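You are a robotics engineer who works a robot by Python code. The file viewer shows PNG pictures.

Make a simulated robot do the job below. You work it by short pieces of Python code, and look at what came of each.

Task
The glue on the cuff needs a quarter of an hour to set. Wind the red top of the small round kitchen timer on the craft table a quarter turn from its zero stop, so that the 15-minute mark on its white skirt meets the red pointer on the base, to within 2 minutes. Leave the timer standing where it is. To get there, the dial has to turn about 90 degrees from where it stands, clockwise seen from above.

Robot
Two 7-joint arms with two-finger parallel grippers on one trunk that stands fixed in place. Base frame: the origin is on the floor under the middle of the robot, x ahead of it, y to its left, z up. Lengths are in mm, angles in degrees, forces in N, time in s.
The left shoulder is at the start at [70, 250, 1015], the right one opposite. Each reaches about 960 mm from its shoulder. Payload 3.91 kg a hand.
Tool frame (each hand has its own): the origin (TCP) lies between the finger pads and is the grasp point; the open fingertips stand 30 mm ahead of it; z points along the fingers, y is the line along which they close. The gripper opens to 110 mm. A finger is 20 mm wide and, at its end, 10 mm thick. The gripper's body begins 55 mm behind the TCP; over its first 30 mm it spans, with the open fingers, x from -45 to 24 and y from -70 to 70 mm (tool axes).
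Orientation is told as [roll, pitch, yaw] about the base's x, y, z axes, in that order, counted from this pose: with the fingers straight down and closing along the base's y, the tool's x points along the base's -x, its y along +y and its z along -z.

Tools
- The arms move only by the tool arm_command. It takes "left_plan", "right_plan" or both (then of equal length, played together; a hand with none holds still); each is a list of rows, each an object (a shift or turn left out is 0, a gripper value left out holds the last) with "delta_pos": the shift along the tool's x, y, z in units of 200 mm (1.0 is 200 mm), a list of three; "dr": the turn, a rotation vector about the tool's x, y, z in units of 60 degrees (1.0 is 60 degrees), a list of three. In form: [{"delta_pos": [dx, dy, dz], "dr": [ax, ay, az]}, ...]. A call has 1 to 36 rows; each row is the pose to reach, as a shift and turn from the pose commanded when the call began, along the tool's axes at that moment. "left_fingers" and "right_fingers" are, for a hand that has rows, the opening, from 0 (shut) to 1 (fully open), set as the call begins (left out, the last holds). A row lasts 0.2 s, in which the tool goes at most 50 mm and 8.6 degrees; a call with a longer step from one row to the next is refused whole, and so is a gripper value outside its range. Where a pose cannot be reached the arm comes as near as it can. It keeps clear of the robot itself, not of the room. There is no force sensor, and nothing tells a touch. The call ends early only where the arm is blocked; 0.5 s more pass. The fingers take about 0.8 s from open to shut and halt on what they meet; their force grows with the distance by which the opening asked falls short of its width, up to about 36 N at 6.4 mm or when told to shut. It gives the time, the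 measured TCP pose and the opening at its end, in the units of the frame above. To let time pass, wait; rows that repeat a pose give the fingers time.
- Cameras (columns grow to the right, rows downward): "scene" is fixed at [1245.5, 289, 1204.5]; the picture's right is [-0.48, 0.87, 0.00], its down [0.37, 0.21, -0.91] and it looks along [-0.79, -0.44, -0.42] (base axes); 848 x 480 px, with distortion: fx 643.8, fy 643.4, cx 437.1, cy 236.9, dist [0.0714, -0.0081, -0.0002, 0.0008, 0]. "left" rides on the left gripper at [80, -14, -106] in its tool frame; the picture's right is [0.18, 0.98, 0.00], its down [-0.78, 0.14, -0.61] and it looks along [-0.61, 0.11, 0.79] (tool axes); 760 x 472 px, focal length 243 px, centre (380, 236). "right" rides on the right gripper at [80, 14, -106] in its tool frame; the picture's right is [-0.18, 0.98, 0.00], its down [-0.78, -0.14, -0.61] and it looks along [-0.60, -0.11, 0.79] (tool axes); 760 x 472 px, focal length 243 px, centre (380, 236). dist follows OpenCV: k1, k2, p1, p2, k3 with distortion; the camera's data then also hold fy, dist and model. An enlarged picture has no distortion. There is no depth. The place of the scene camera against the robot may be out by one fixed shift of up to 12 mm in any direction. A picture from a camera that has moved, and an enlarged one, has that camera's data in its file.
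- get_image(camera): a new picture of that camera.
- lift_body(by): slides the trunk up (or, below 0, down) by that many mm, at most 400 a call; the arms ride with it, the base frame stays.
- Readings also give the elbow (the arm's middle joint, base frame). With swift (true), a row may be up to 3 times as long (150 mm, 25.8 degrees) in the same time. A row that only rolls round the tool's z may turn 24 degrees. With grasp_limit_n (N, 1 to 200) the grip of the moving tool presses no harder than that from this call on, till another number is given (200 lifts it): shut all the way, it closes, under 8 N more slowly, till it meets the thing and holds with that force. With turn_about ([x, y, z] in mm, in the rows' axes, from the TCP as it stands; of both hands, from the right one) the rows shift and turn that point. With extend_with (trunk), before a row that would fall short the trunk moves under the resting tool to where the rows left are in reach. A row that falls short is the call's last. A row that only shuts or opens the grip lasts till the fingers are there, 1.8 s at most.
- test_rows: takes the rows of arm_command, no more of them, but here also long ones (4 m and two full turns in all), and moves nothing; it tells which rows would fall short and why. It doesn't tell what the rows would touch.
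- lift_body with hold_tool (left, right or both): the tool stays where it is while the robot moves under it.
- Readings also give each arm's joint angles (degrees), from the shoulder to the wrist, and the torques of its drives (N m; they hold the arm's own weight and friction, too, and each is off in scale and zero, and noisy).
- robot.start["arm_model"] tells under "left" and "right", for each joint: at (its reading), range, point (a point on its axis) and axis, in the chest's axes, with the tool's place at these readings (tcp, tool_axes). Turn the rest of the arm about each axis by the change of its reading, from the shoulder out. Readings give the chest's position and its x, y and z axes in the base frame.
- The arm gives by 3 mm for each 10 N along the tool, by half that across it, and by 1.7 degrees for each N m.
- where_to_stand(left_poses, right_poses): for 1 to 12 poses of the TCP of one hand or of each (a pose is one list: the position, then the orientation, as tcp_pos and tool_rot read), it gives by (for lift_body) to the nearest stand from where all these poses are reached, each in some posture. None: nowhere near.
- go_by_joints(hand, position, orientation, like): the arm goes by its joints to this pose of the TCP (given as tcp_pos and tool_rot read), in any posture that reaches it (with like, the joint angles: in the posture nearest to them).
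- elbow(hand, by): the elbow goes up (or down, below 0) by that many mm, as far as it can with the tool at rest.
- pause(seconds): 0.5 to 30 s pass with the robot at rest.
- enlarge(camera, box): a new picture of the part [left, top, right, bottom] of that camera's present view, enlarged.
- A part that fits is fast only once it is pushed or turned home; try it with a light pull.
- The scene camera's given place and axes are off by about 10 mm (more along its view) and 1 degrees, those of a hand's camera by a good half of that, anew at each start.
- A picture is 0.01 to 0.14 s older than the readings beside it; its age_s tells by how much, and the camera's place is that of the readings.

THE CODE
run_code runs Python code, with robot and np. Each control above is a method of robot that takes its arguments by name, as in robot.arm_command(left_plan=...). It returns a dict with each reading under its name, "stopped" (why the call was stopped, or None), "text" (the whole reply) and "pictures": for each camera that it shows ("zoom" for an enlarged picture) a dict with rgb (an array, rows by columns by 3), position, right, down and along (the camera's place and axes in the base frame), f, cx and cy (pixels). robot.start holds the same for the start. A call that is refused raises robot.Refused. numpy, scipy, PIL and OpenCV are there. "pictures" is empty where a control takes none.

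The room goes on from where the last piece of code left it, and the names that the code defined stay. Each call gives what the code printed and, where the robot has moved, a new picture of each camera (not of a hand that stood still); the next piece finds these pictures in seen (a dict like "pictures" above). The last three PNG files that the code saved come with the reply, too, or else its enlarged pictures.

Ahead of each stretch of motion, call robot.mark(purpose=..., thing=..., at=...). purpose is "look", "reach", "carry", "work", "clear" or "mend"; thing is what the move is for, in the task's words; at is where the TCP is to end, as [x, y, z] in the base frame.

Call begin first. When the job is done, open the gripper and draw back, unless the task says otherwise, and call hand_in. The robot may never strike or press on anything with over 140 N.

Request:
begin()

```text
The code runs in /workdir/runs/start0.
clock: 0.0
left_tcp_pos: [673.2, 163.3, 1050.0]
left_tool_rot: [0.2, 0.0, 0.0]
left_width: 109.9
left_joint angles: [99.5, 25.3, -70.1, 72.4, 91.1, -115.3, 48.9]
left_joint torques: [38.24, -2.1, 6.41, 1.28, 0.05, -0.13, -0.25]
left_elbow: [434.8, 405.6, 1084.3]
right_tcp_pos: [537.0, -377.4, 947.8]
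right_tool_rot: [0.0, 0.1, 0.0]
right_width: 109.9
right_joint angles: [77.8, 61.0, -54.6, 106.1, 90.9, -115.2, 43.4]
right_joint torques: [25.43, 3.66, 9.54, 0.12, 0.03, 0.05, -0.03]
right_elbow: [275.9, -594.4, 982.1]
trunk travel left (down, up): [-450.0, 490.0]
chest position: [4.5, -1.0, 1014.7]
chest axes: [[1.0, -0.0002, -0.0042], [0.0002, 1.0, 0.0009], [0.0042, -0.0009, 1.0]]
at 0 s; pictures: scene, right, left
```

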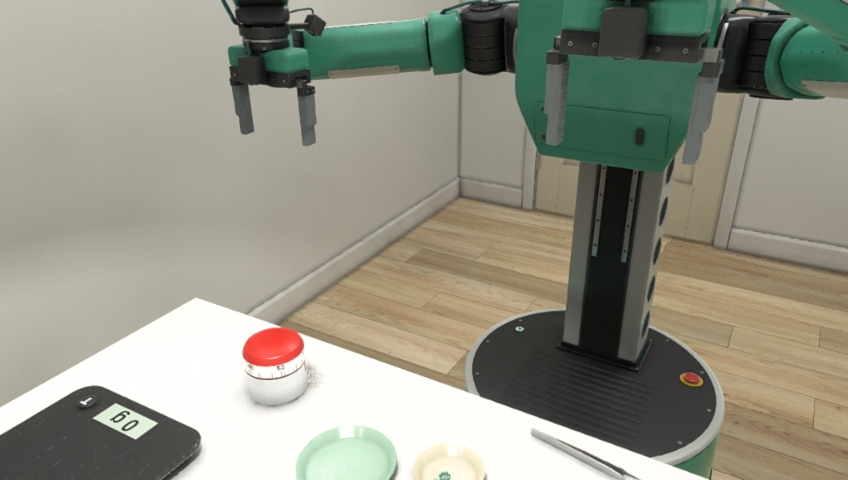

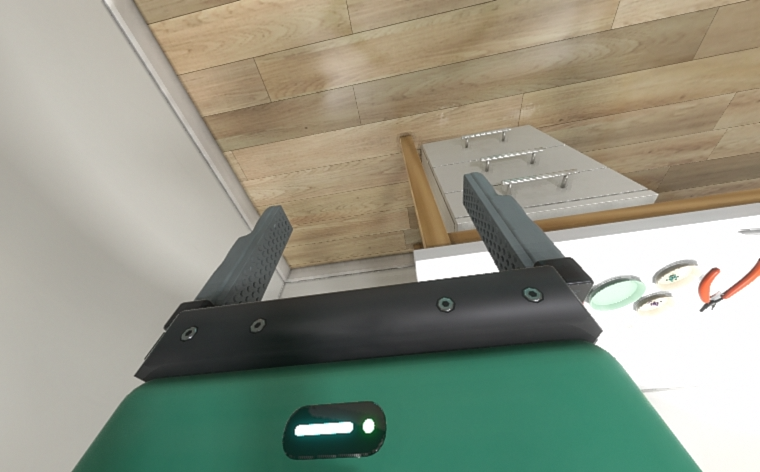

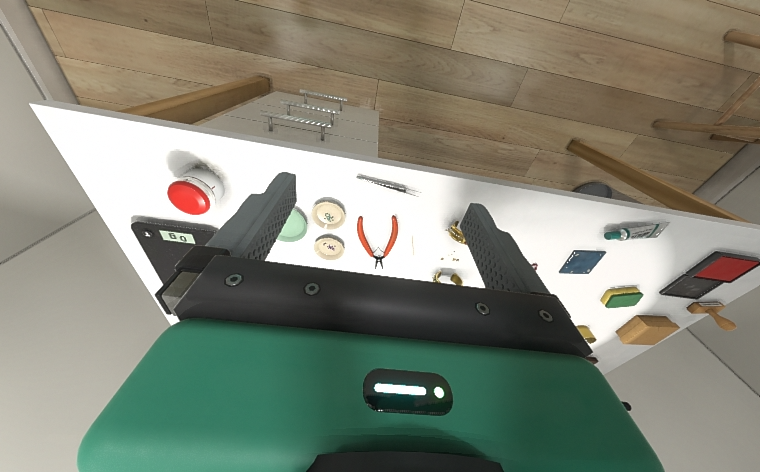

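```python
print(robot.start.keys())
for k,v in robot.start['pictures'].items():
    print(k,{a:(b if a!='rgb' else b.shape) for a,b in v.items()})
z1=robot.enlarge(camera='scene',box=[215,310,335,420])
z2=robot.enlarge(camera='left',box=[145,140,245,230])
for z in (z1,z2):
    print(z['text']); print({a:(b if a!='rgb' else b.shape) for a,b in z['pictures']['zoom'].items()})
print(robot.start['arm_model'])
```

```text
dict_keys(['stopped', 'text', 'clock', 'left_tcp_pos', 'left_tool_rot', 'left_width', 'left_joint angles', 'left_joint torques', 'left_elbow', 'right_tcp_pos', 'right_tool_rot', 'right_width', 'right_joint angles', 'right_joint torques', 'right_elbow', 'trunk travel left (down, up)', 'chest position', 'chest axes', 'pictures', 'arm_model'])
scene {'position': array([1245.5,  289. , 1204.5]), 'right': array([-0.485 ,  0.8745,  0.    ]), 'down': array([ 0.3701,  0.2053, -0.906 ]), 'along': array([-0.7923, -0.4394, -0.4232]), 'f': 643.8, 'cx': 437.1, 'cy': 236.9, 'fy': 643.4, 'dist': array([ 0.0714, -0.0081, -0.0002,  0.0008,  0.    ]), 'model': 'radial', 'age_s': 0.077, 'rgb': (480, 848, 3)}
right {'position': array([ 455.7, -363.3, 1053.9]), 'right': array([0.1778, 0.9841, 0.    ]), 'down': array([ 0.7773, -0.1404,  0.6132]), 'along': array([ 0.6034, -0.1089, -0.7899]), 'f': 242.6, 'cx': 380.0, 'cy': 236.0, 'age_s': 0.042, 'rgb': (472, 760, 3)}
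left {'position': array([ 592.9,  148.7, 1153.4]), 'right': array([-0.1779,  0.9841,  0.0011]), 'down': array([0.776 , 0.1396, 0.6152]), 'along': array([ 0.6053,  0.1103, -0.7884]), 'f': 242.6, 'cx': 380.0, 'cy': 236.0, 'age_s': 0.035, 'rgb': (472, 760, 3)}
4.40 times; it has an f, cx and cy of its own
{'position': array([1245.5,  289. , 1204.5]), 'right': array([-0.485 ,  0.8745,  0.    ]), 'down': array([ 0.3701,  0.2053, -0.906 ]), 'along': array([-0.7923, -0.4394, -0.4232]), 'f': 2834.9, 'cx': 1132.3, 'cy': -319.5, 'age_s': 0.077, 'rgb': (482, 848, 3)}
5.24 times; it has an f, cx and cy of its own
{'position': array([ 592.9,  148.7, 1153.4]), 'right': array([-0.1779,  0.9841,  0.0011]), 'down': array([0.776 , 0.1396, 0.6152]), 'along': array([ 0.6053,  0.1103, -0.7884]), 'f': 1272.3, 'cx': 1350.2, 'cy': 503.5, 'age_s': 0.035, 'rgb': (472, 760, 3)}
{'left': {'at': [99.55, 25.26, -70.07, 72.36, 91.14, -115.3, 48.86], 'range': [[-66.0, 170.0], [-23.0, 147.0], [-147.0, 147.0], [2.0, 144.0], [-164.0, 164.0], [-115.0, 115.0], [-172.0, 172.0]], 'point': [[65.8, 175.3, 0.5], [65.8, 250.9, 0.4], [172.7, 302.1, 18.8], [429.0, 404.7, 69.8], [514.0, 337.4, 121.5], [662.8, 166.1, 230.2], [663.3, 166.1, 175.2]], 'axis': [[0.0, -1.0, 0.0009], [-0.1699, 0.0009, 0.9855], [-0.8912, -0.4269, -0.1533], [0.3031, -0.3091, -0.9014], [-0.5916, 0.6805, -0.4323], [-0.753, -0.658, -0.0055], [-0.0077, 0.0005, 1.0]], 'slides': [False, False, False, False, False, False, False], 'tcp': [664.3, 166.1, 40.2], 'tool_axes': [[-1.0, -0.0002, -0.0077], [-0.0002, 1.0, -0.0005], [0.0077, -0.0005, -1.0]]}, 'right': {'at': [77.79, 61.05, -54.6, 106.14, 90.9, -115.2, 43.4], 'range': [[-66.0, 170.0], [-23.0, 147.0], [-147.0, 147.0], [2.0, 144.0], [-164.0, 164.0], [-115.0, 115.0], [-172.0, 172.0]], 'point': [[65.8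, -173.5, 0.8], [65.8, -249.1, 0.8], [122.6, -354.1, -11.1], [271.6, -591.3, -30.7], [362.6, -532.1, 20.6], [527.2, -375.5, 128.7], [527.6, -375.6, 73.7]], 'axis': [[0.0, -1.0, 0.0009], [-0.2074, -0.0009, -0.9782], [0.4736, -0.8751, -0.0996], [-0.3268, -0.2796, 0.9028], [0.654, 0.6227, 0.4296], [0.6873, -0.7263, 0.0064], [0.0075, -0.0017, -1.0]], 'slides': [False, False, False, False, False, False, False], 'tcp': [528.6, -375.8, -61.3], 'tool_axes': [[-1.0, -0.0003, -0.0075], [-0.0003, 1.0, -0.0017], [0.0075, -0.0017, -1.0]]}}
at 0 s; pictures: 002_zoom.png, 003_zoom.png
```

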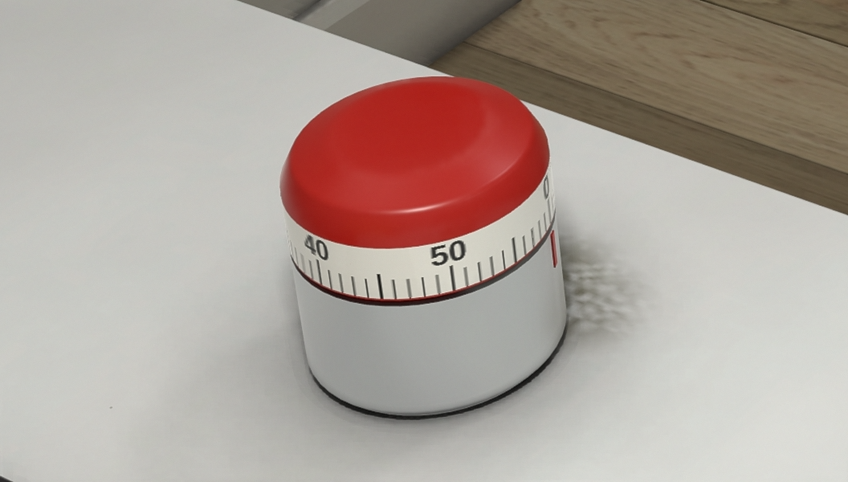

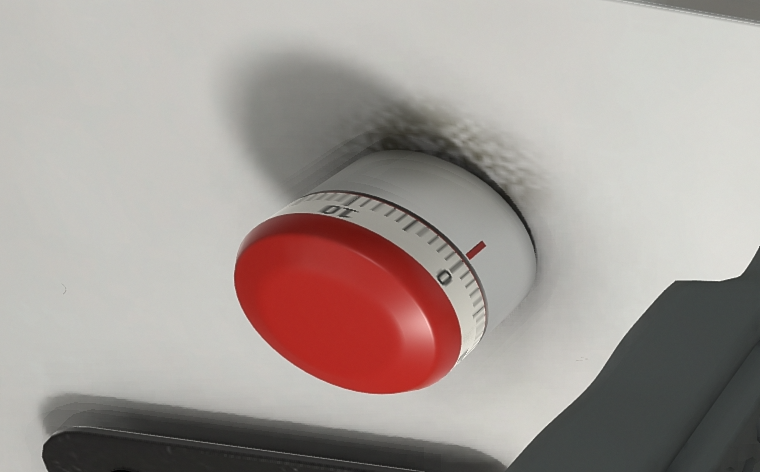

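```python
import cv2
from PIL import Image
S=z1['pictures']['zoom']; L=z2['pictures']['zoom']
def ray(c,u,v):
    d=c['along']+c['right']*(u-c['cx'])/c['f']+c['down']*(v-c['cy'])/c['f']
    return c['position'],d/np.linalg.norm(d)
def proj(c,P):
    P=np.atleast_2d(P)-c['position']
    z=P@c['along']
    return np.stack([c['cx']+c['f']*(P@c['right'])/z,c['cy']+c['f']*(P@c['down'])/z],1)
def tri(*rs):
    A=np.zeros((3,3));b=np.zeros(3)
    for p,d in rs:
        M=np.eye(3)-np.outer(d,d);A+=M;b+=M@p
    X=np.linalg.solve(A,b)
    return X,[np.linalg.norm((np.eye(3)-np.outer(d,d))@(X-p)) for p,d in rs]
print('top',tri(ray(S,413,128),ray(L,330,316)))
print('ptr top',tri(ray(S,553,232),ray(L,469,256)))
print('ptr bot',tri(ray(S,555,266),ray(L,484,243)))
print('0',tri(ray(S,546,187),ray(L,444,277)))
s0=robot.start['pictures']['scene'];l0=robot.start['pictures']['left'];r0=robot.start['pictures']['right']
def rayd(c,u,v):
    K=np.array([[c['f'],0,c['cx']],[0,c['fy'],c['cy']],[0,0,1]])
    x,y=cv2.undistortPoints(np.array([[[u,v]]],float),K,c['dist'])[0,0]
    d=c['along']+c['right']*x+c['down']*y
    return c['position'],d/np.linalg.norm(d)
print('corner',tri(rayd(s0,197,298),ray(l0,29,104),ray(r0,414,251)))
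print('corner',tri(ray(l0,29,104),ray(r0,414,251)))
print('corner',tri(rayd(s0,197,298),ray(l0,29,104)))
print('tweez',tri(rayd(s0,532,432),ray(l0,357,176)))
za=robot.enlarge(camera='scene',box=[150,0,400,170])
zb=robot.enlarge(camera='scene',box=[500,0,760,180])
zc=robot.enlarge(camera='scene',box=[0,270,420,480])
```

```text
top (array([ 836.7821825 , -125.08908661,  821.31533961]), [np.float64(7.794864793123861), np.float64(7.794864793123708)])
ptr top (array([824.59993132, -96.02875814, 794.89884769]), [np.float64(7.333141132797428), np.float64(7.3331411327976195)])
ptr bot (array([824.89719176, -96.35003831, 785.26728239]), [np.float64(7.160741114028737), np.float64(7.160741114028667)])
0 (array([825.1116171 , -96.48447859, 807.98252171]), [np.float64(7.206732908012616), np.float64(7.206732908012749)])
corner (array([ 741.89515297, -355.27668648,  751.28908615]), [np.float64(10.44358920118887), np.float64(10.594768184884638), np.float64(10.421929315404148)])
corner (array([ 748.70747463, -356.66620913,  738.21278505]), [np.float64(7.034412872531105), np.float64(7.0344128725312505)])
corner (array([ 748.60495202, -344.69930862,  762.75805577]), [np.float64(6.826186857510931), np.float64(6.826186857510999)])
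tweez (array([771.36571498, 136.63935446, 766.13536457]), [np.float64(4.985784665689962), np.float64(4.985784665689969)])
at 0 s; pictures: 004_zoom.png, 005_zoom.png, 006_zoom.png
```

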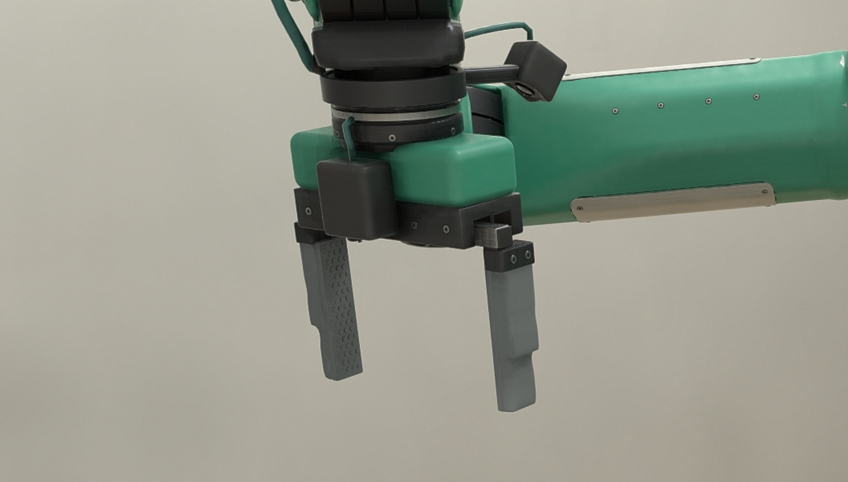

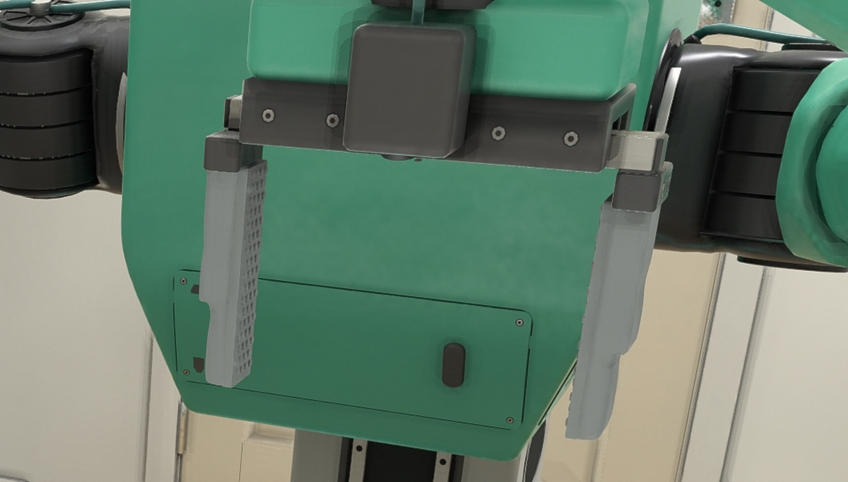

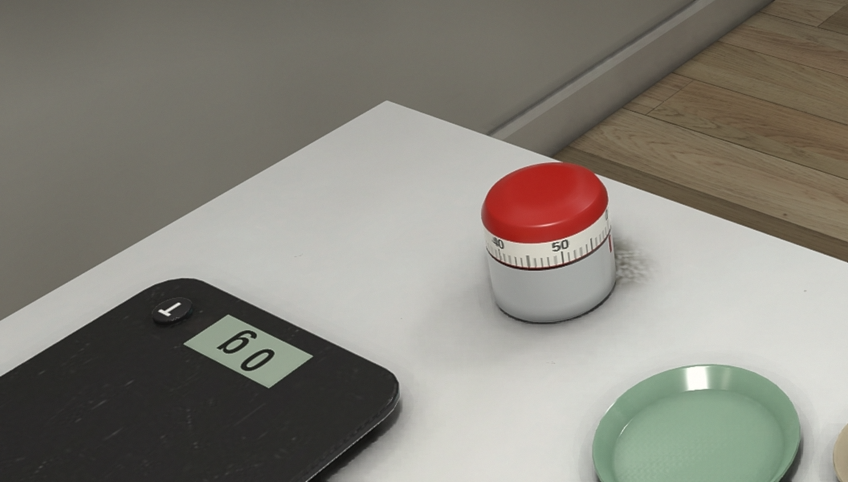

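```python
from scipy.spatial.transform import Rotation as Rot
R0=np.diag([-1.,1,-1])
def Rtool(rpy): return Rot.from_euler('xyz',rpy,degrees=True).as_matrix()@R0
def rpy_of(R): return Rot.from_matrix(R@R0.T).as_euler('xyz',degrees=True)
def tipcorners(pos,rpy,w):
    R=Rtool(rpy);out=[]
    for s in(-1,1):
        for x in(-10,10):
            for y in (w/2,w/2+10):
                out.append(np.array(pos)+R@np.array([x,s*y,30]))
    return np.array(out)
st=robot.start
TL=tipcorners(st['left_tcp_pos'],st['left_tool_rot'],109.9);TR=tipcorners(st['right_tcp_pos'],st['right_tool_rot'],109.9)
def draw(c,P,name,col=(255,0,255)):
    im=c['rgb'].copy()
    for i,(u,v) in enumerate(proj(c,P)):
        if abs(u)<5000 and abs(v)<5000:
            cv2.circle(im,(int(round(u)),int(round(v))),2,col,-1);cv2.putText(im,str(i),(int(u)+3,int(v)-3),0,0.4,col,1)
    Image.fromarray(im).save(name)
zR=robot.enlarge(camera='scene',box=[215,85,345,160])['pictures']['zoom']
zL=robot.enlarge(camera='scene',box=[530,90,720,190])['pictures']['zoom']
zRR=robot.enlarge(camera='right',box=[230,140,530,290])['pictures']['zoom']
draw(zR,TR,'a.png');draw(zL,TL,'b.png');draw(zRR,TR,'c.png')
print(proj(zR,TR),proj(zL,TL),proj(zRR,TR))
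for pitch in (0,-10,-20):
  for yaw0 in (45,):
    poses=[]
    for yw in (yaw0+10,yaw0-35,yaw0-80):
        R=Rot.from_euler('z',yw,degrees=True).as_matrix()@Rtool([0,pitch,0])
        poses.append([837,-125,832]+list(map(float,rpy_of(R))))
    print(pitch,robot.where_to_stand(right_poses=poses)['text'])
```

```text
[[207.51404459 359.20708533]
 [176.53512324 353.376784  ]
 [266.54513691 338.28805841]
 [235.79452946 332.63979368]
 [566.98377504 426.86008145]
 [601.52760071 433.36130564]
 [623.05415535 403.7715556 ]
 [657.2832948  410.05875632]] [[137.40298669 300.4367576 ]
 [ 91.21558442 293.43849866]
 [169.01046251 275.1013894 ]
 [123.77376809 268.46027247]
 [693.38788574 384.67891242]
 [748.83894516 393.08078941]
 [712.23462454 354.85114189]
 [766.28002433 362.78544887]] [[193.09426168 278.91750976]
 [158.95174356 284.02361346]
 [164.9538315  217.74247826]
 [128.40811094 223.65554657]
 [599.30383798 218.16779549]
 [639.33876399 212.18046663]
 [602.50232417 146.94748273]
 [645.90217011 139.92542243]]
0 by: None
-10 by: None
-20 by: None
at 0 s; pictures: scene, a.png, b.png, c.png
```

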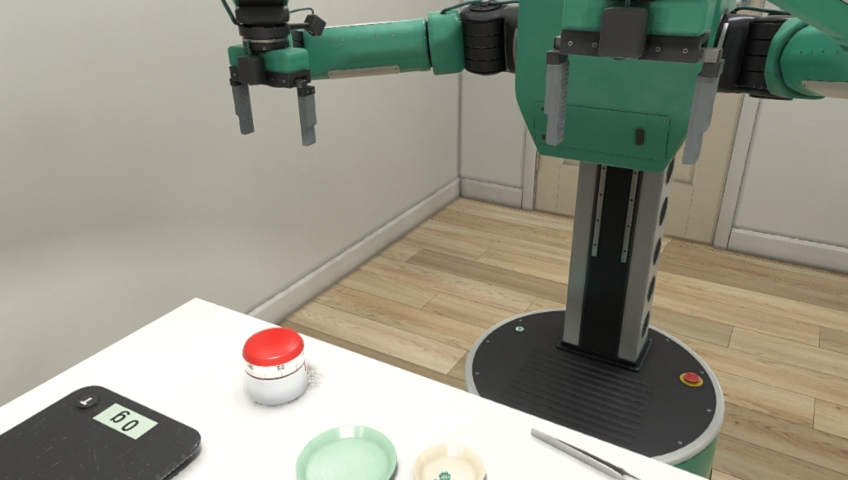

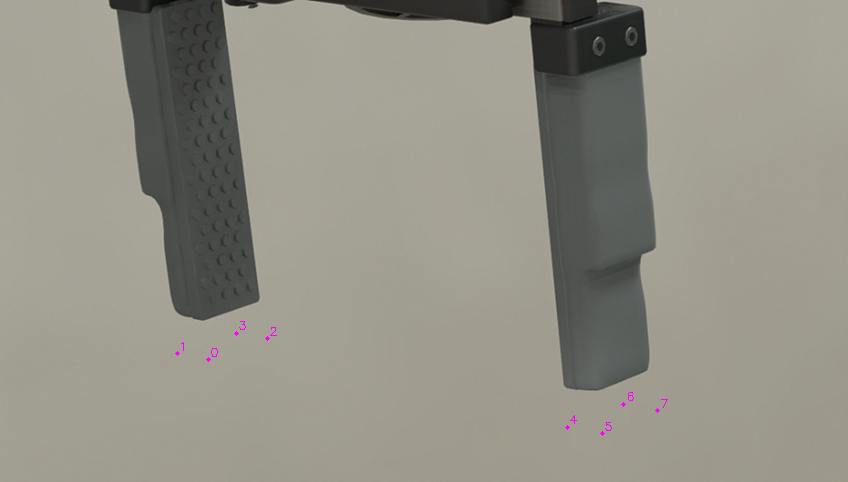

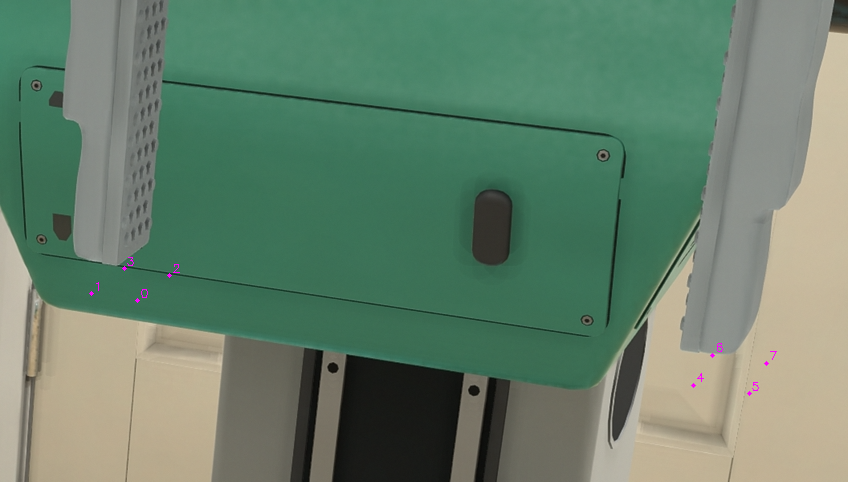

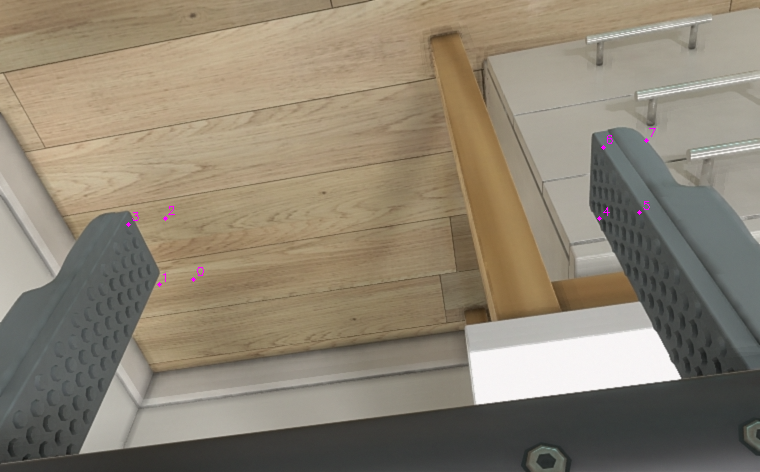

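```python
zLL=robot.enlarge(camera='left',box=[250,140,520,290])['pictures']['zoom']
draw(zLL,TL,'a.png')
print(proj(zLL,TL))
zRt=robot.enlarge(camera='right',box=[570,210,760,330])['pictures']['zoom']
Image.fromarray(zRt['rgb']).save('b.png')
zSt=robot.enlarge(camera='scene',box=[280,390,660,480])['pictures']['zoom']
Image.fromarray(zSt['rgb']).save('c.png')
for pitch in (0,-10,-20,-30,-40,-50):
    res=[]
    for yw in (55,10,-35):
        R=Rot.from_euler('z',yw,degrees=True).as_matrix()@Rtool([0,pitch,0])
        res.append(robot.where_to_stand(right_poses=[[837,-125,832]+list(map(float,rpy_of(R)))])['text'])
    print(pitch,res)
def row_to(p0,R_0,p,R):
    return {'delta_pos':[float(x) for x in R_0.T@(np.array(p)-p0)/200],'dr':[float(x) for x in Rot.from_matrix(R_0.T@R).as_rotvec(degrees=True)/60]}
pR=np.array(st['right_tcp_pos']);RR=Rtool(st['right_tool_rot'])
def Rg(yaw,pitch,roll=0): return Rot.from_euler('z',yaw,degrees=True).as_matrix()@Rtool([roll,pitch,0])
for pitch in (0,-15,-30):
    rows=[row_to(pR,RR,[837,-125,900],Rg(55,pitch))]+[row_to(pR,RR,[837,-125,832],Rg(y,pitch)) for y in (55,10,-35)]
    print(pitch,robot.test_rows(right_plan=rows)['text'])
```

```text
[[120.84269576 217.25362328]
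 [ 75.62965183 210.44502234]
 [117.09955605 136.79321804]
 [ 68.01345777 128.79779602]
 [579.44967399 286.3149301 ]
 [617.98451843 292.1178656 ]
 [611.75096487 217.36484435]
 [653.04764498 224.09148177]]
0 ['by: None', 'by: None', 'by: None']
-10 ['by: None', 'by: None', 'by: None']
-20 ['by: None', 'by: 0.0', 'by: 0.0']
-30 ['by: 0.0', 'by: 0.0', 'by: 0.0']
-40 ['by: 0.0', 'by: 0.0', 'by: 0.0']
-50 ['by: 0.0', 'by: 0.0', 'by: 0.0']
0 right hand would fall short: row 1, 2, 3, 4 (row 1: the arm is stretched; short by 9.0 mm and 1.0 degrees; no clear posture reaches the last pose from here; it does with the tool turned by [25.0, -17.0, 0.0] degrees about the base axes; with extend_with the robot looks for a place from which the rows are in reach)
-15 every row is in reach
-30 every row is in reach
at 0 s; pictures: scene, a.png, b.png, c.png
```

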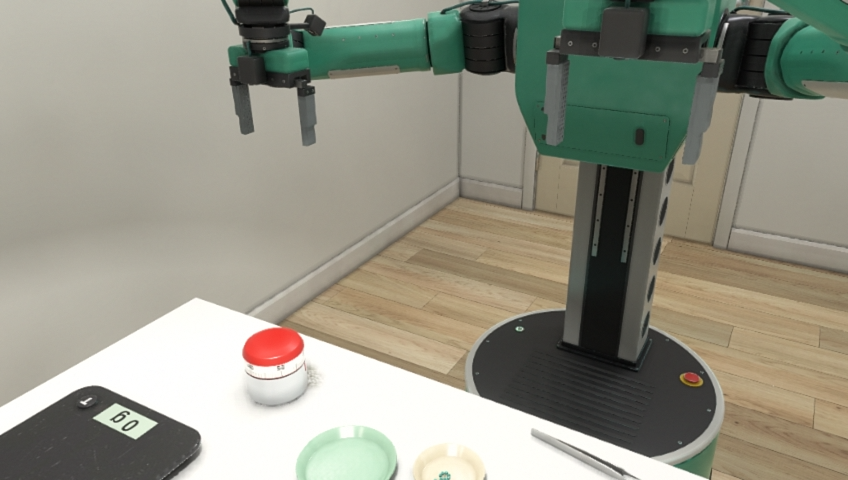

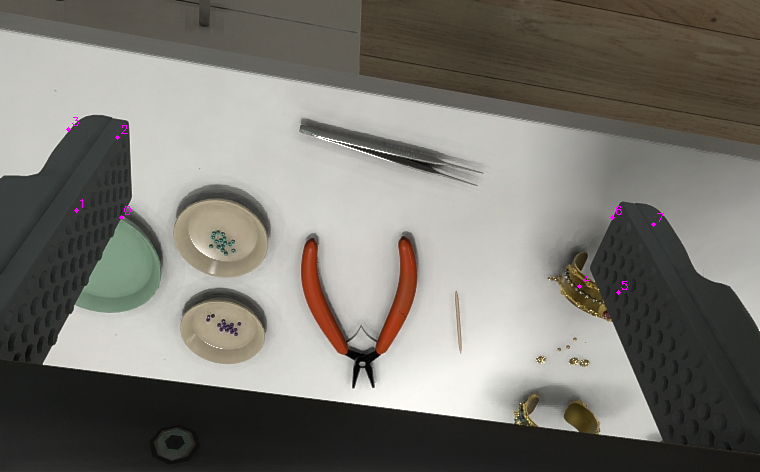

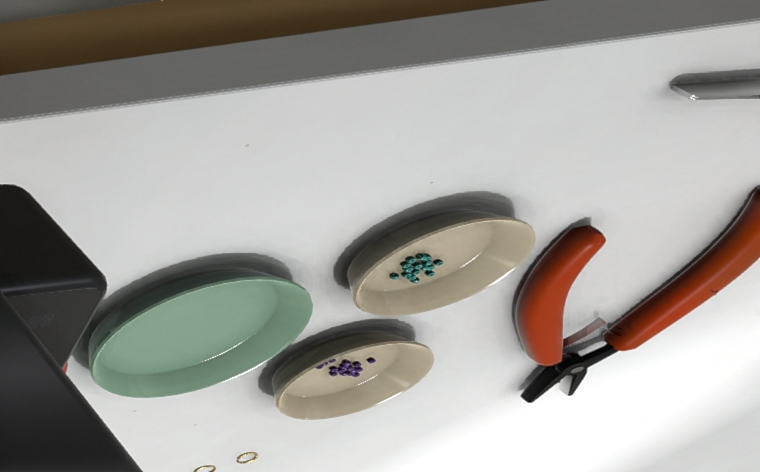

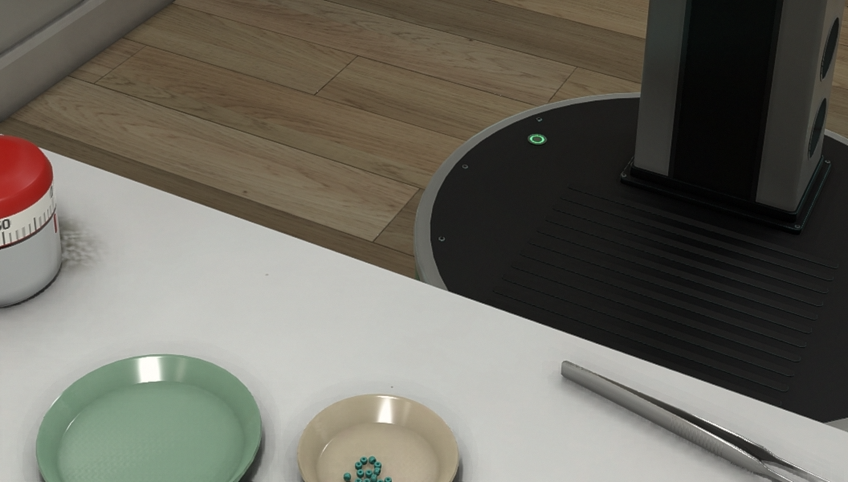

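```python
from scipy.optimize import least_squares
ZC=zc['pictures']['zoom']
zLc=robot.enlarge(camera='left',box=[10,80,130,160])['pictures']['zoom']
Image.fromarray(zLc['rgb']).save('a.png')
def adj(c,x):
    # x: shift (right, down, along), rotation about the camera's axes (deg)
    B=np.stack([c['right'],c['down'],c['along']],1)
    B2=B@Rot.from_rotvec(x[3:6],degrees=True).as_matrix()
    d=dict(c);d['position']=c['position']+B@x[:3];d['right'],d['down'],d['along']=B2.T
    return d
known=[('s',zR,TR[0],(202,320)),('s',zR,TR[2],(260,300)),('s',zR,TR[4],(565,387)),
 ('s',zL,TL[0],(120,266)),('s',zL,TL[2],(151,242)),('s',zL,TL[4],(682,350)),
 ('r',zRR,TR[0],(160,272)),('r',zRR,TR[2],(128,211)),('r',zRR,TR[4],(589,207)),('r',zRR,TR[6],(592,133)),
 ('l',zLL,TL[0],(132,202)),('l',zLL,TL[2],(129,121)),('l',zLL,TL[4],(590,271)),('l',zLL,TL[6],(621,202))]
pts={'ptop':([('s',S,(553,232)),('l',L,(469,256))],None),
 'pbot':([('s',S,(555,266)),('l',L,(484,243))],None),
 'zero':([('s',S,(546,187)),('l',L,(444,277))],None),
 'corner':([('s',ZC,(387,100)),('r',zRR,(467,349)),('l',l0,(29,104))],0),
 'sp1':([('s',zSt,(267,274)),('r',zRt,(247,145)),('l',zLL,(55,91))],0),
 'sp2':([('s',zSt,(392,387)),('r',zRt,(432,182))],0),
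 'sp3':([('s',S,(110,407)),('l',L,(64,289))],None),
 'purple':([('l',zLL,(228,328)),('r',zRt,(346,369))],3),
 'green':([('l',zLL,(222,242)),('r',zRt,(417,267))],3),
 'plier':([('l',zLL,(355,387)),('r',zRt,(527,399))],4),
}
names=list(pts)
X0=np.array([tri(*[ray(c,*uv) for _,c,uv in pts[n][0]])[0] for n in names])
def unpack(x): return {'s':x[0:6],'l':x[6:12],'r':x[12:18]},x[18],x[19:].reshape(-1,3)
def res(x,show=False):
    cam,zt,X=unpack(x);r=[]
    r+=list(cam['s']/np.array([8,8,12,.8,.8,.8]))
    for k in 'lr': r+=list(cam[k]/np.array([4,4,7,.5,.5,.5]))
    for k,c,P,uv in known:
        c2=adj(c,cam[k]);dist=np.linalg.norm(P-c2['position'])
        e=(proj(c2,P)[0]-uv)*dist/c['f'];r+=list(e/0.8)
        if show:print(k,e.round(1))
    for n,P in zip(names,X):
        for k,c,uv in pts[n][0]:
            c2=adj(c,cam[k]);dist=np.linalg.norm(P-c2['position'])
            e=(proj(c2,P)[0]-uv)*dist/c['f'];sg=max(0.6,1.5*dist/c['f']);r+=list(e/sg)
            if show:print(n,k,e.round(1),P.round(1))
        if pts[n][1] is not None: r.append((P[2]-zt-pts[n][1])/(0.5 if pts[n][1]==0 else 2))
    return np.array(r)
sol=least_squares(res,np.r_[np.zeros(18),755,X0.ravel()],loss='soft_l1')
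cam,zt,X=unpack(sol.x);res(sol.x,True);print({k:v.round(2) for k,v in cam.items()},zt,sol.cost)
C=np.linalg.inv(sol.jac.T@sol.jac);print(np.sqrt(np.diag(C))[18:22])
```

```text
s [-0.   0.1]
s [ 0.3 -0.1]
s [-1.4  0.1]
s [ 0.2 -0. ]
s [ 0.6 -0.2]
s [-0.9 -0.2]
r [0.2 0.1]
r [ 0.1 -0.9]
r [-0.2  0.4]
r [-0.1 -0.1]
l [0.3 0.1]
l [0.2 0.1]
l [-0.2  0.2]
l [ 0.2 -0.1]
ptop s [0.4 0.4] [826.  -96.9 791.7]
ptop l [-0.4  0.2] [826.  -96.9 791.7]
pbot s [0.2 0.2] [826.3 -97.4 782. ]
pbot l [-0.2  0.1] [826.3 -97.4 782. ]
zero s [0.3 0.3] [826.5 -97.3 805. ]
zero l [-0.3  0.1] [826.5 -97.3 805. ]
corner s [ 0.2 -0.4] [ 748.1 -350.6  758.2]
corner r [0.  0.9] [ 748.1 -350.6  758.2]
corner l [ 0.2 -1.4] [ 748.1 -350.6  758.2]
sp1 s [-0.2  0.4] [779.7 -11.1 758.5]
sp1 r [ 0.1 -0.1] [779.7 -11.1 758.5]
sp1 l [-0.1 -0.3] [779.7 -11.1 758.5]
sp2 s [-0.1 -0. ] [816.6  75.6 758.3]
sp2 r [0.2 0. ] [816.6  75.6 758.3]
sp3 s [ -0.6 -79.6] [ 852.2 -215.9  803.5]
sp3 l [ 0.7 -0.3] [ 852.2 -215.9  803.5]
purple l [ 0.1 -0. ] [946.4 101.1 762.2]
purple r [-0.1 -0.1] [946.4 101.1 762.2]
green l [0.1 0. ] [868.7  93.1 762.2]
green r [-0.1 -0.1] [868.7  93.1 762.2]
plier l [ 0.2 -0.2] [991.  206.2 762.7]
plier r [-0.1  0.1] [991.  206.2 762.7]
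{'s': array([ 7.92,  4.25,  1.66, -0.26, -0.37, -0.11]), 'l': array([-1.03,  4.23, -0.65,  0.23, -0.5 ,  0.06]), 'r': array([ 4.41, -0.24,  8.46, -0.63,  0.47,  0.01])} 758.3723012249952 141.54766958449076
[1.56489205 1.89357197 1.32578986 1.90153799]
at 0 s; pictures: a.png
```

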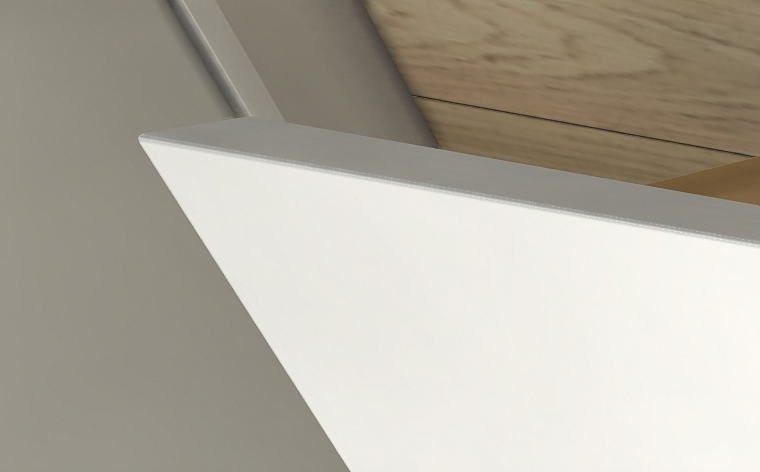

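```python
pts.pop('sp3');pts['corner'][0][2]=('l',zLc,(138,138))
names=list(pts)
X0=np.array([tri(*[ray(c,*uv) for _,c,uv in pts[n][0]])[0] for n in names])
sol=least_squares(res,np.r_[np.zeros(18),755,X0.ravel()],loss='soft_l1')
cam,zt,X=unpack(sol.x);print({k:v.round(2) for k,v in cam.items()},zt,sol.cost);print(dict(zip(names,X.round(1))))
S2=adj(S,cam['s']);L2=adj(L,cam['l'])
def onz(c,uv,z):
    p,d=ray(c,*uv);return p+d*(z-p[2])/d[2]
# rings: skirt bottom, red bottom, foot
rings={'skb':[(S2,[(296,266),(320,286),(381,299),(424,297),(454,291),(516,265),(550,229)]),(L2,[(310,195),(350,193),(400,208),(440,232),(467,258),(484,295),(487,320)])],
 'redb':[(S2,[(290,215),(320,235),(380,248),(440,241),(500,216),(540,181)]),(L2,[(280,215),(310,212),(360,223),(410,252),(445,291),(461,335)])],
 'foot':[(S2,[(320,388),(360,411),(420,418),(480,406),(530,379),(562,342)]),(L2,[(500,191),(520,214),(533,240)])]}
def r2(x):
    r=[]
    for i,k in enumerate(rings):
        for c,uvs in rings[k]:
            for uv in uvs:
                P=onz(c,uv,x[2+2*i]);r.append(np.hypot(*(P[:2]-x[:2]))-x[3+2*i])
    return r
s2=least_squares(r2,[837,-125,793,31,808,31,759,30]);print(s2.x.round(1),np.round(s2.fun,1))
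cx,cy=s2.x[:2]
def ring(z,r,n=48): a=np.linspace(0,2*np.pi,n,endpoint=False);return np.stack([cx+r*np.cos(a),cy+r*np.sin(a),np.full(n,z)],1)
def dr(c,Ps,name):
    im=c['rgb'].copy()
    for P,col in zip(Ps,[(0,255,0),(0,0,255),(255,0,255),(0,255,255),(255,255,0)]):
        for u,v in proj(c,P): cv2.circle(im,(int(round(u)),int(round(v))),1,col,-1)
    Image.fromarray(im).save(name)
Ps=[ring(*s2.x[2:4]),ring(*s2.x[4:6]),ring(*s2.x[6:8]),ring(816,29),ring(820,19)]
dr(S2,Ps,'a.png');dr(L2,Ps,'b.png')
```

```text
{'s': array([ 5.75,  5.83, -0.13, -0.15, -0.21, -0.19]), 'l': array([-0.89,  3.96, -0.73,  0.14, -0.52,  0.09]), 'r': array([ 4.47, -0.22,  8.47, -0.62,  0.44,  0.07])} 758.0855107858553 8.135708406348027
{'ptop': array([826.6, -97.2, 791.2]), 'pbot': array([826.9, -97.6, 781.5]), 'zero': array([827. , -97.6, 804.4]), 'corner': array([ 748.1, -350.8,  757.9]), 'sp1': array([780.2, -11.1, 758.2]), 'sp2': array([817.5,  75.9, 758. ]), 'purple': array([947.2, 101.1, 762. ]), 'green': array([869.4,  93.1, 762.1]), 'plier': array([992.1, 206.3, 762.4])}
[ 839.8 -125.7  793.7   31.5  808.2   31.2  759.2   30.8] [ 0.2  0.4 -0.3 -0.4 -0.5 -0.  -0.2 -0.7 -0.5 -0.1  0.7  1.2  0.2  0.1
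  0.2 -0.1  0.2 -0.2 -0.9 -0.6 -0.3 -0.   0.6  0.8  0.4  0.1  0.3  0.1
  0.2  0.  -0.3 -0.  -0.  -0.1 -0.3]
at 0 s; pictures: a.png, b.png
```

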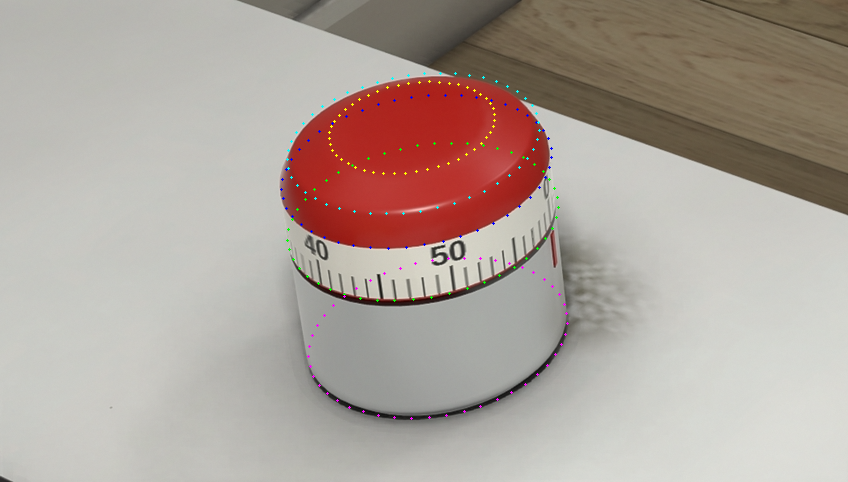

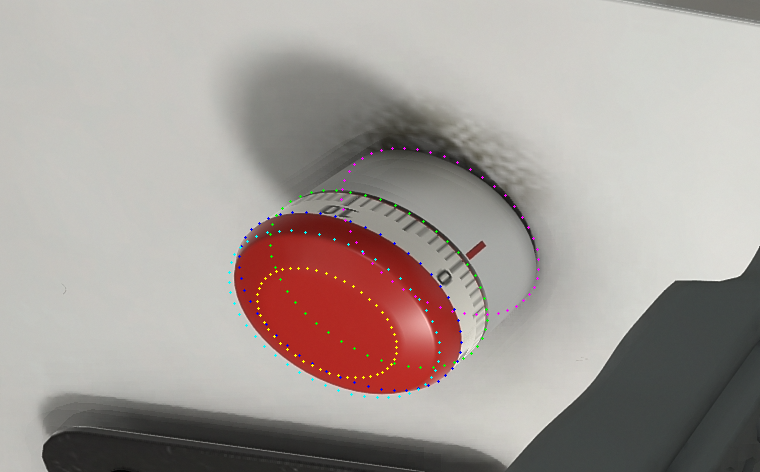

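```python
PITCH=-22;YAW0=52
G=np.array([cx,cy,805.5])
def pose(G,yaw,back=0):
    R=Rg(yaw,PITCH);return G-R[:,2]*(24+back),R
cmd=[pR.copy(),RR.copy()]
def mk(poses): return [row_to(cmd[0],cmd[1],p,R) for p,R in poses]
def go(poses,**kw):
    r=robot.arm_command(right_plan=mk(poses),**kw)
    cmd[0],cmd[1]=np.array(poses[-1][0]),poses[-1][1]
    print(r['text']);print('cmd',cmd[0].round(1),rpy_of(cmd[1]).round(1));return r
def ease(n): t=np.arange(1,n+1)/n;return 0.5-0.5*np.cos(np.pi*t)
def slerp(Ra,Rb,s): return Ra@Rot.from_rotvec(s*Rot.from_matrix(Ra.T@Rb).as_rotvec()).as_matrix()
p1,R1=pose(G,YAW0,55)
c1=p1-R1[:,2]*60
path=[((1-s)**2*pR+2*s*(1-s)*c1+s*s*p1,slerp(RR,R1,s)) for s in ease(18)]
P=np.array([pR]+[p for p,_ in path]);print(np.linalg.norm(np.diff(P,axis=0),axis=1).round(0),p1)
full=path+[pose(G,YAW0)]+[pose(G-[0,0,2.5],YAW0-a) for a in range(0,101,10)]+[pose(G,YAW0-92,90)]
t=robot.test_rows(right_plan=mk(full));print(t['text'])
if 'every row is in reach' in t['text']:
    robot.mark(purpose='reach',thing='red top of the kitchen timer',at=[float(x) for x in pose(G,YAW0)[0]])
    r=go(path,right_fingers=0.82)
```

```text
[ 5. 15. 24. 31. 37. 39. 40. 38. 35. 30. 25. 19. 15. 11.  7.  5.  3.  1.] [ 821.6156449  -149.03837084  878.74752451]
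every row is in reach
clock: 4.5
left_tcp_pos: [672.4, 164.5, 1048.5]
left_tool_rot: [0.2, 0.1, 0.0]
left_width: 109.9
left_joint angles: [99.2, 25.5, -70.3, 72.9, 91.2, -115.0, 49.1]
left_joint torques: [38.11, -1.16, 6.71, 1.59, 0.01, -0.1, -0.41]
left_elbow: [430.5, 405.5, 1086.2]
right_tcp_pos: [820.6, -148.1, 880.2]
right_tool_rot: [-0.3, -22.0, 52.1]
right_width: 89.9
right_joint angles: [84.9, 21.0, -70.5, 54.7, 82.9, -80.4, -20.5]
right_joint torques: [43.63, 0.19, 8.52, 1.74, 0.05, 0.27, -0.03]
right_elbow: [447.9, -375.6, 990.9]
right joints allow a turn about the tool's z of: [190.0, -150.0]
trunk travel left (down, up): [-450.0, 490.0]
chest position: [5.7, 0.5, 1018.9]
chest axes: [[1.0, 0.0, -0.0051], [0.0, 1.0, 0.0], [0.0051, 0.0, 1.0]]
cmd [ 821.6 -149.   878.7] [ -0. -22.  52.]
at 4 s; pictures: scene, right
```

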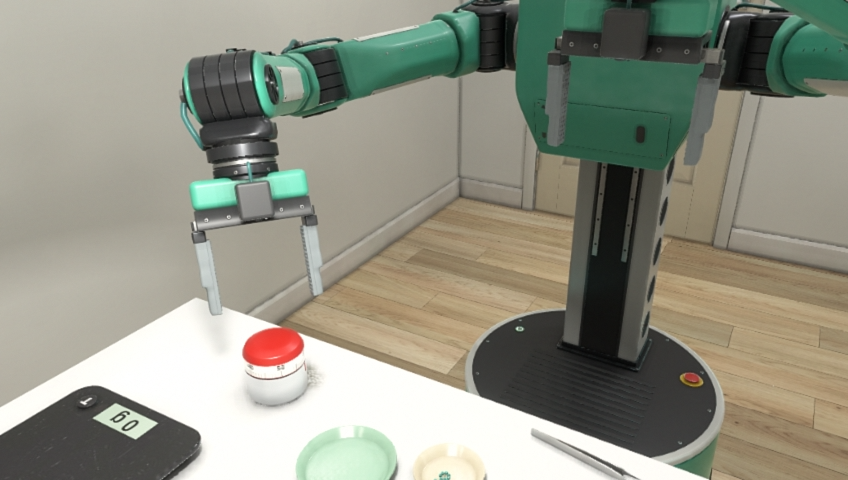

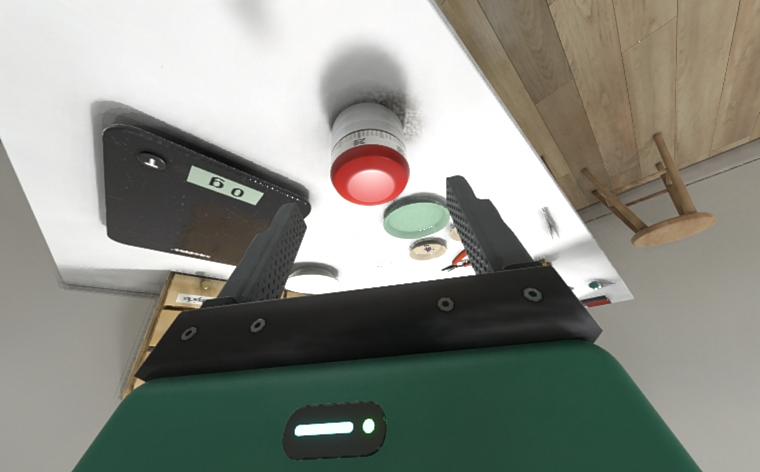

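```python
H=robot.enlarge(camera='right',box=[290,85,450,220])['pictures']['zoom']
H2=adj(H,cam['r'])
Ps=[ring(*s2.x[2:4]),ring(*s2.x[4:6]),ring(*s2.x[6:8])]
dr(H2,Ps,'a.png')
Z=robot.enlarge(camera='scene',box=[180,250,350,410])['pictures']['zoom']
Z2=adj(Z,cam['s'])
T1=tipcorners(r['right_tcp_pos'],r['right_tool_rot'],r['right_width'])
draw(Z2,T1,'b.png');print(proj(Z2,T1).round(0))
Image.fromarray(H['rgb']).save('c.png')
```

```text
[[295. 189.]
 [263. 195.]
 [292. 181.]
 [261. 187.]
 [564. 137.]
 [593. 132.]
 [554. 131.]
 [582. 126.]]
at 4 s; pictures: a.png, b.png, c.png
```

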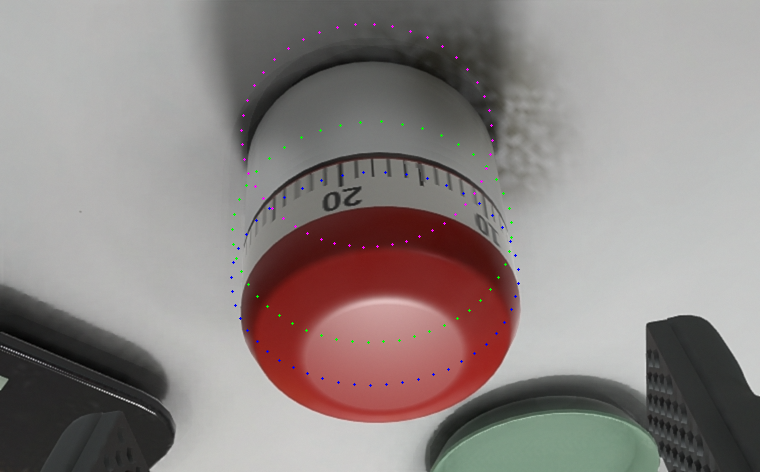

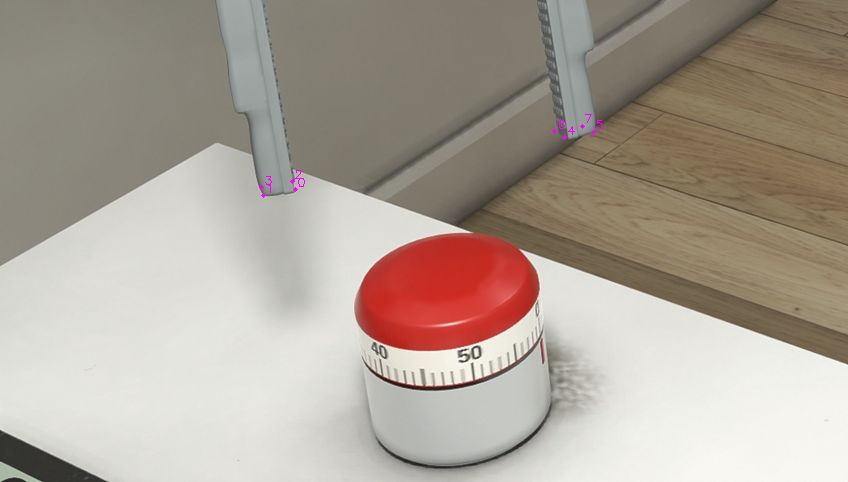

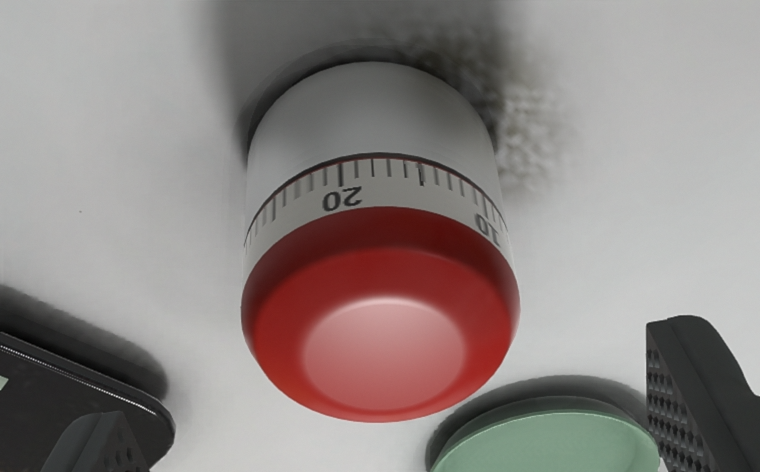

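```python
print({a:b for a,b in H.items() if a!='rgb'})
R_=Rtool(r['right_tool_rot']);print(R_.T@(H['position']-np.array(r['right_tcp_pos'])),R_.T@H['along'],R_.T@H['right'])
print(RR.T@(r0['position']-pR),RR.T@r0['along'],RR.T@r0['right'])
Ha=robot.enlarge(camera='right',box=[90,100,330,260])['pictures']['zoom']
Hb=robot.enlarge(camera='right',box=[370,160,570,285])['pictures']['zoom']
Sa=robot.enlarge(camera='scene',box=[40,370,220,470])['pictures']['zoom']
```

```text
{'position': array([ 737.6, -227.1,  949.4]), 'right': array([-0.6728,  0.7373,  0.0604]), 'down': array([0.4071, 0.3008, 0.8625]), 'along': array([ 0.6177,  0.6049, -0.5025]), 'f': 848.2, 'cx': 415.0, 'cy': 527.9, 'age_s': 0.041}
[  79.14877111   16.406995   -106.70015252] [-0.60613509 -0.11171457  0.78745391] [-0.17885729  0.98383204  0.00196825]
[  81.48505551   14.1        -105.9579432 ] [-0.60477772 -0.1089      0.78884567] [-1.77799729e-01  9.84100000e-01 -3.10319383e-04]
at 4 s; pictures: 045_zoom.png, 046_zoom.png, 047_zoom.png
```

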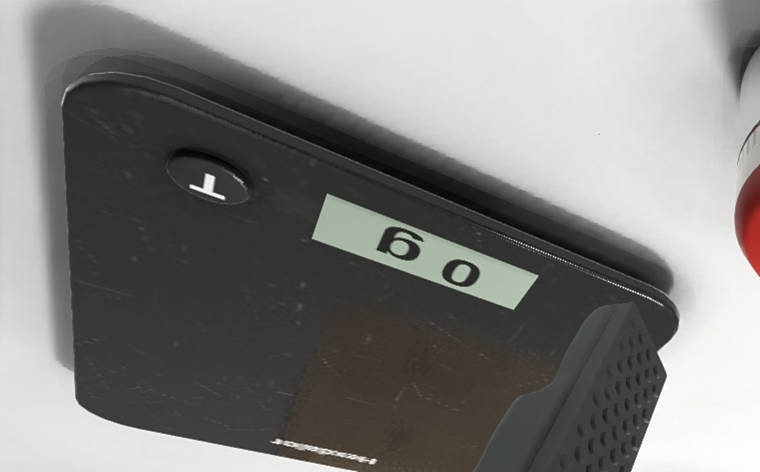

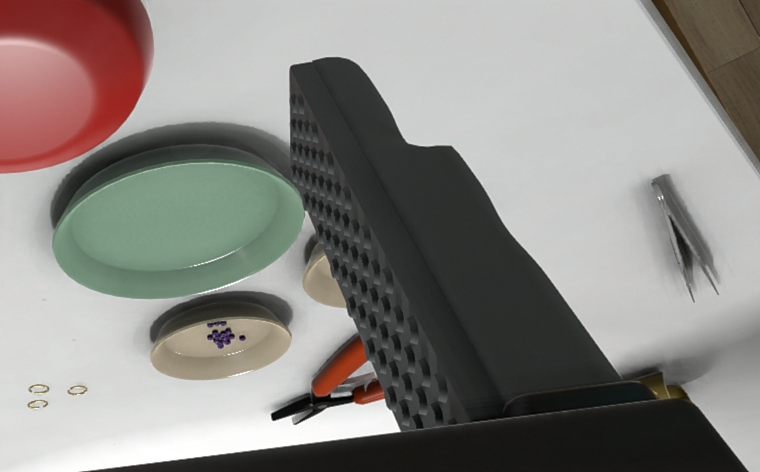

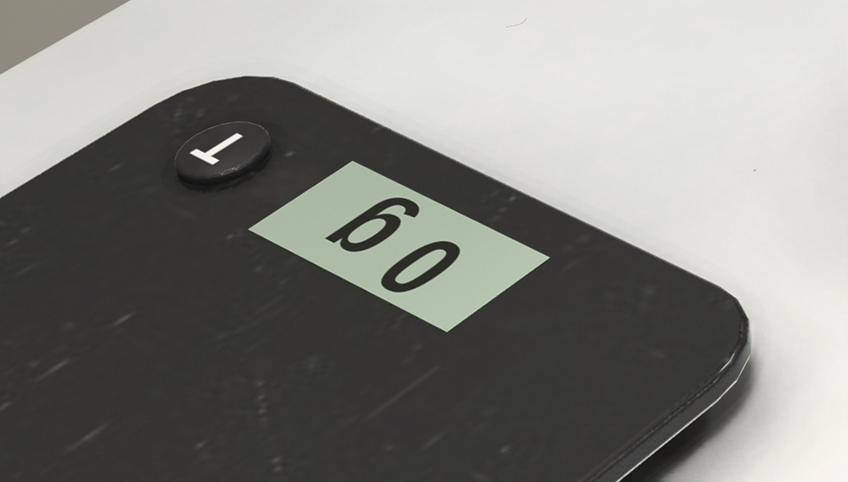

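```python
La=robot.enlarge(camera='left',box=[110,150,270,260])['pictures']['zoom']
print({a:b for a,b in La.items() if a!='rgb'})
Hc=robot.enlarge(camera='right',box=[250,150,500,280])['pictures']['zoom']
```

```text
{'position': array([ 593.8,  150.4, 1153.6]), 'right': array([-0.1777,  0.9841,  0.001 ]), 'down': array([0.7764, 0.1396, 0.6146]), 'along': array([ 0.6047,  0.1101, -0.7889]), 'f': 1041.0, 'cx': 1195.3, 'cy': 369.0, 'age_s': 0.034}
at 4 s; pictures: 048_zoom.png, 049_zoom.png
```

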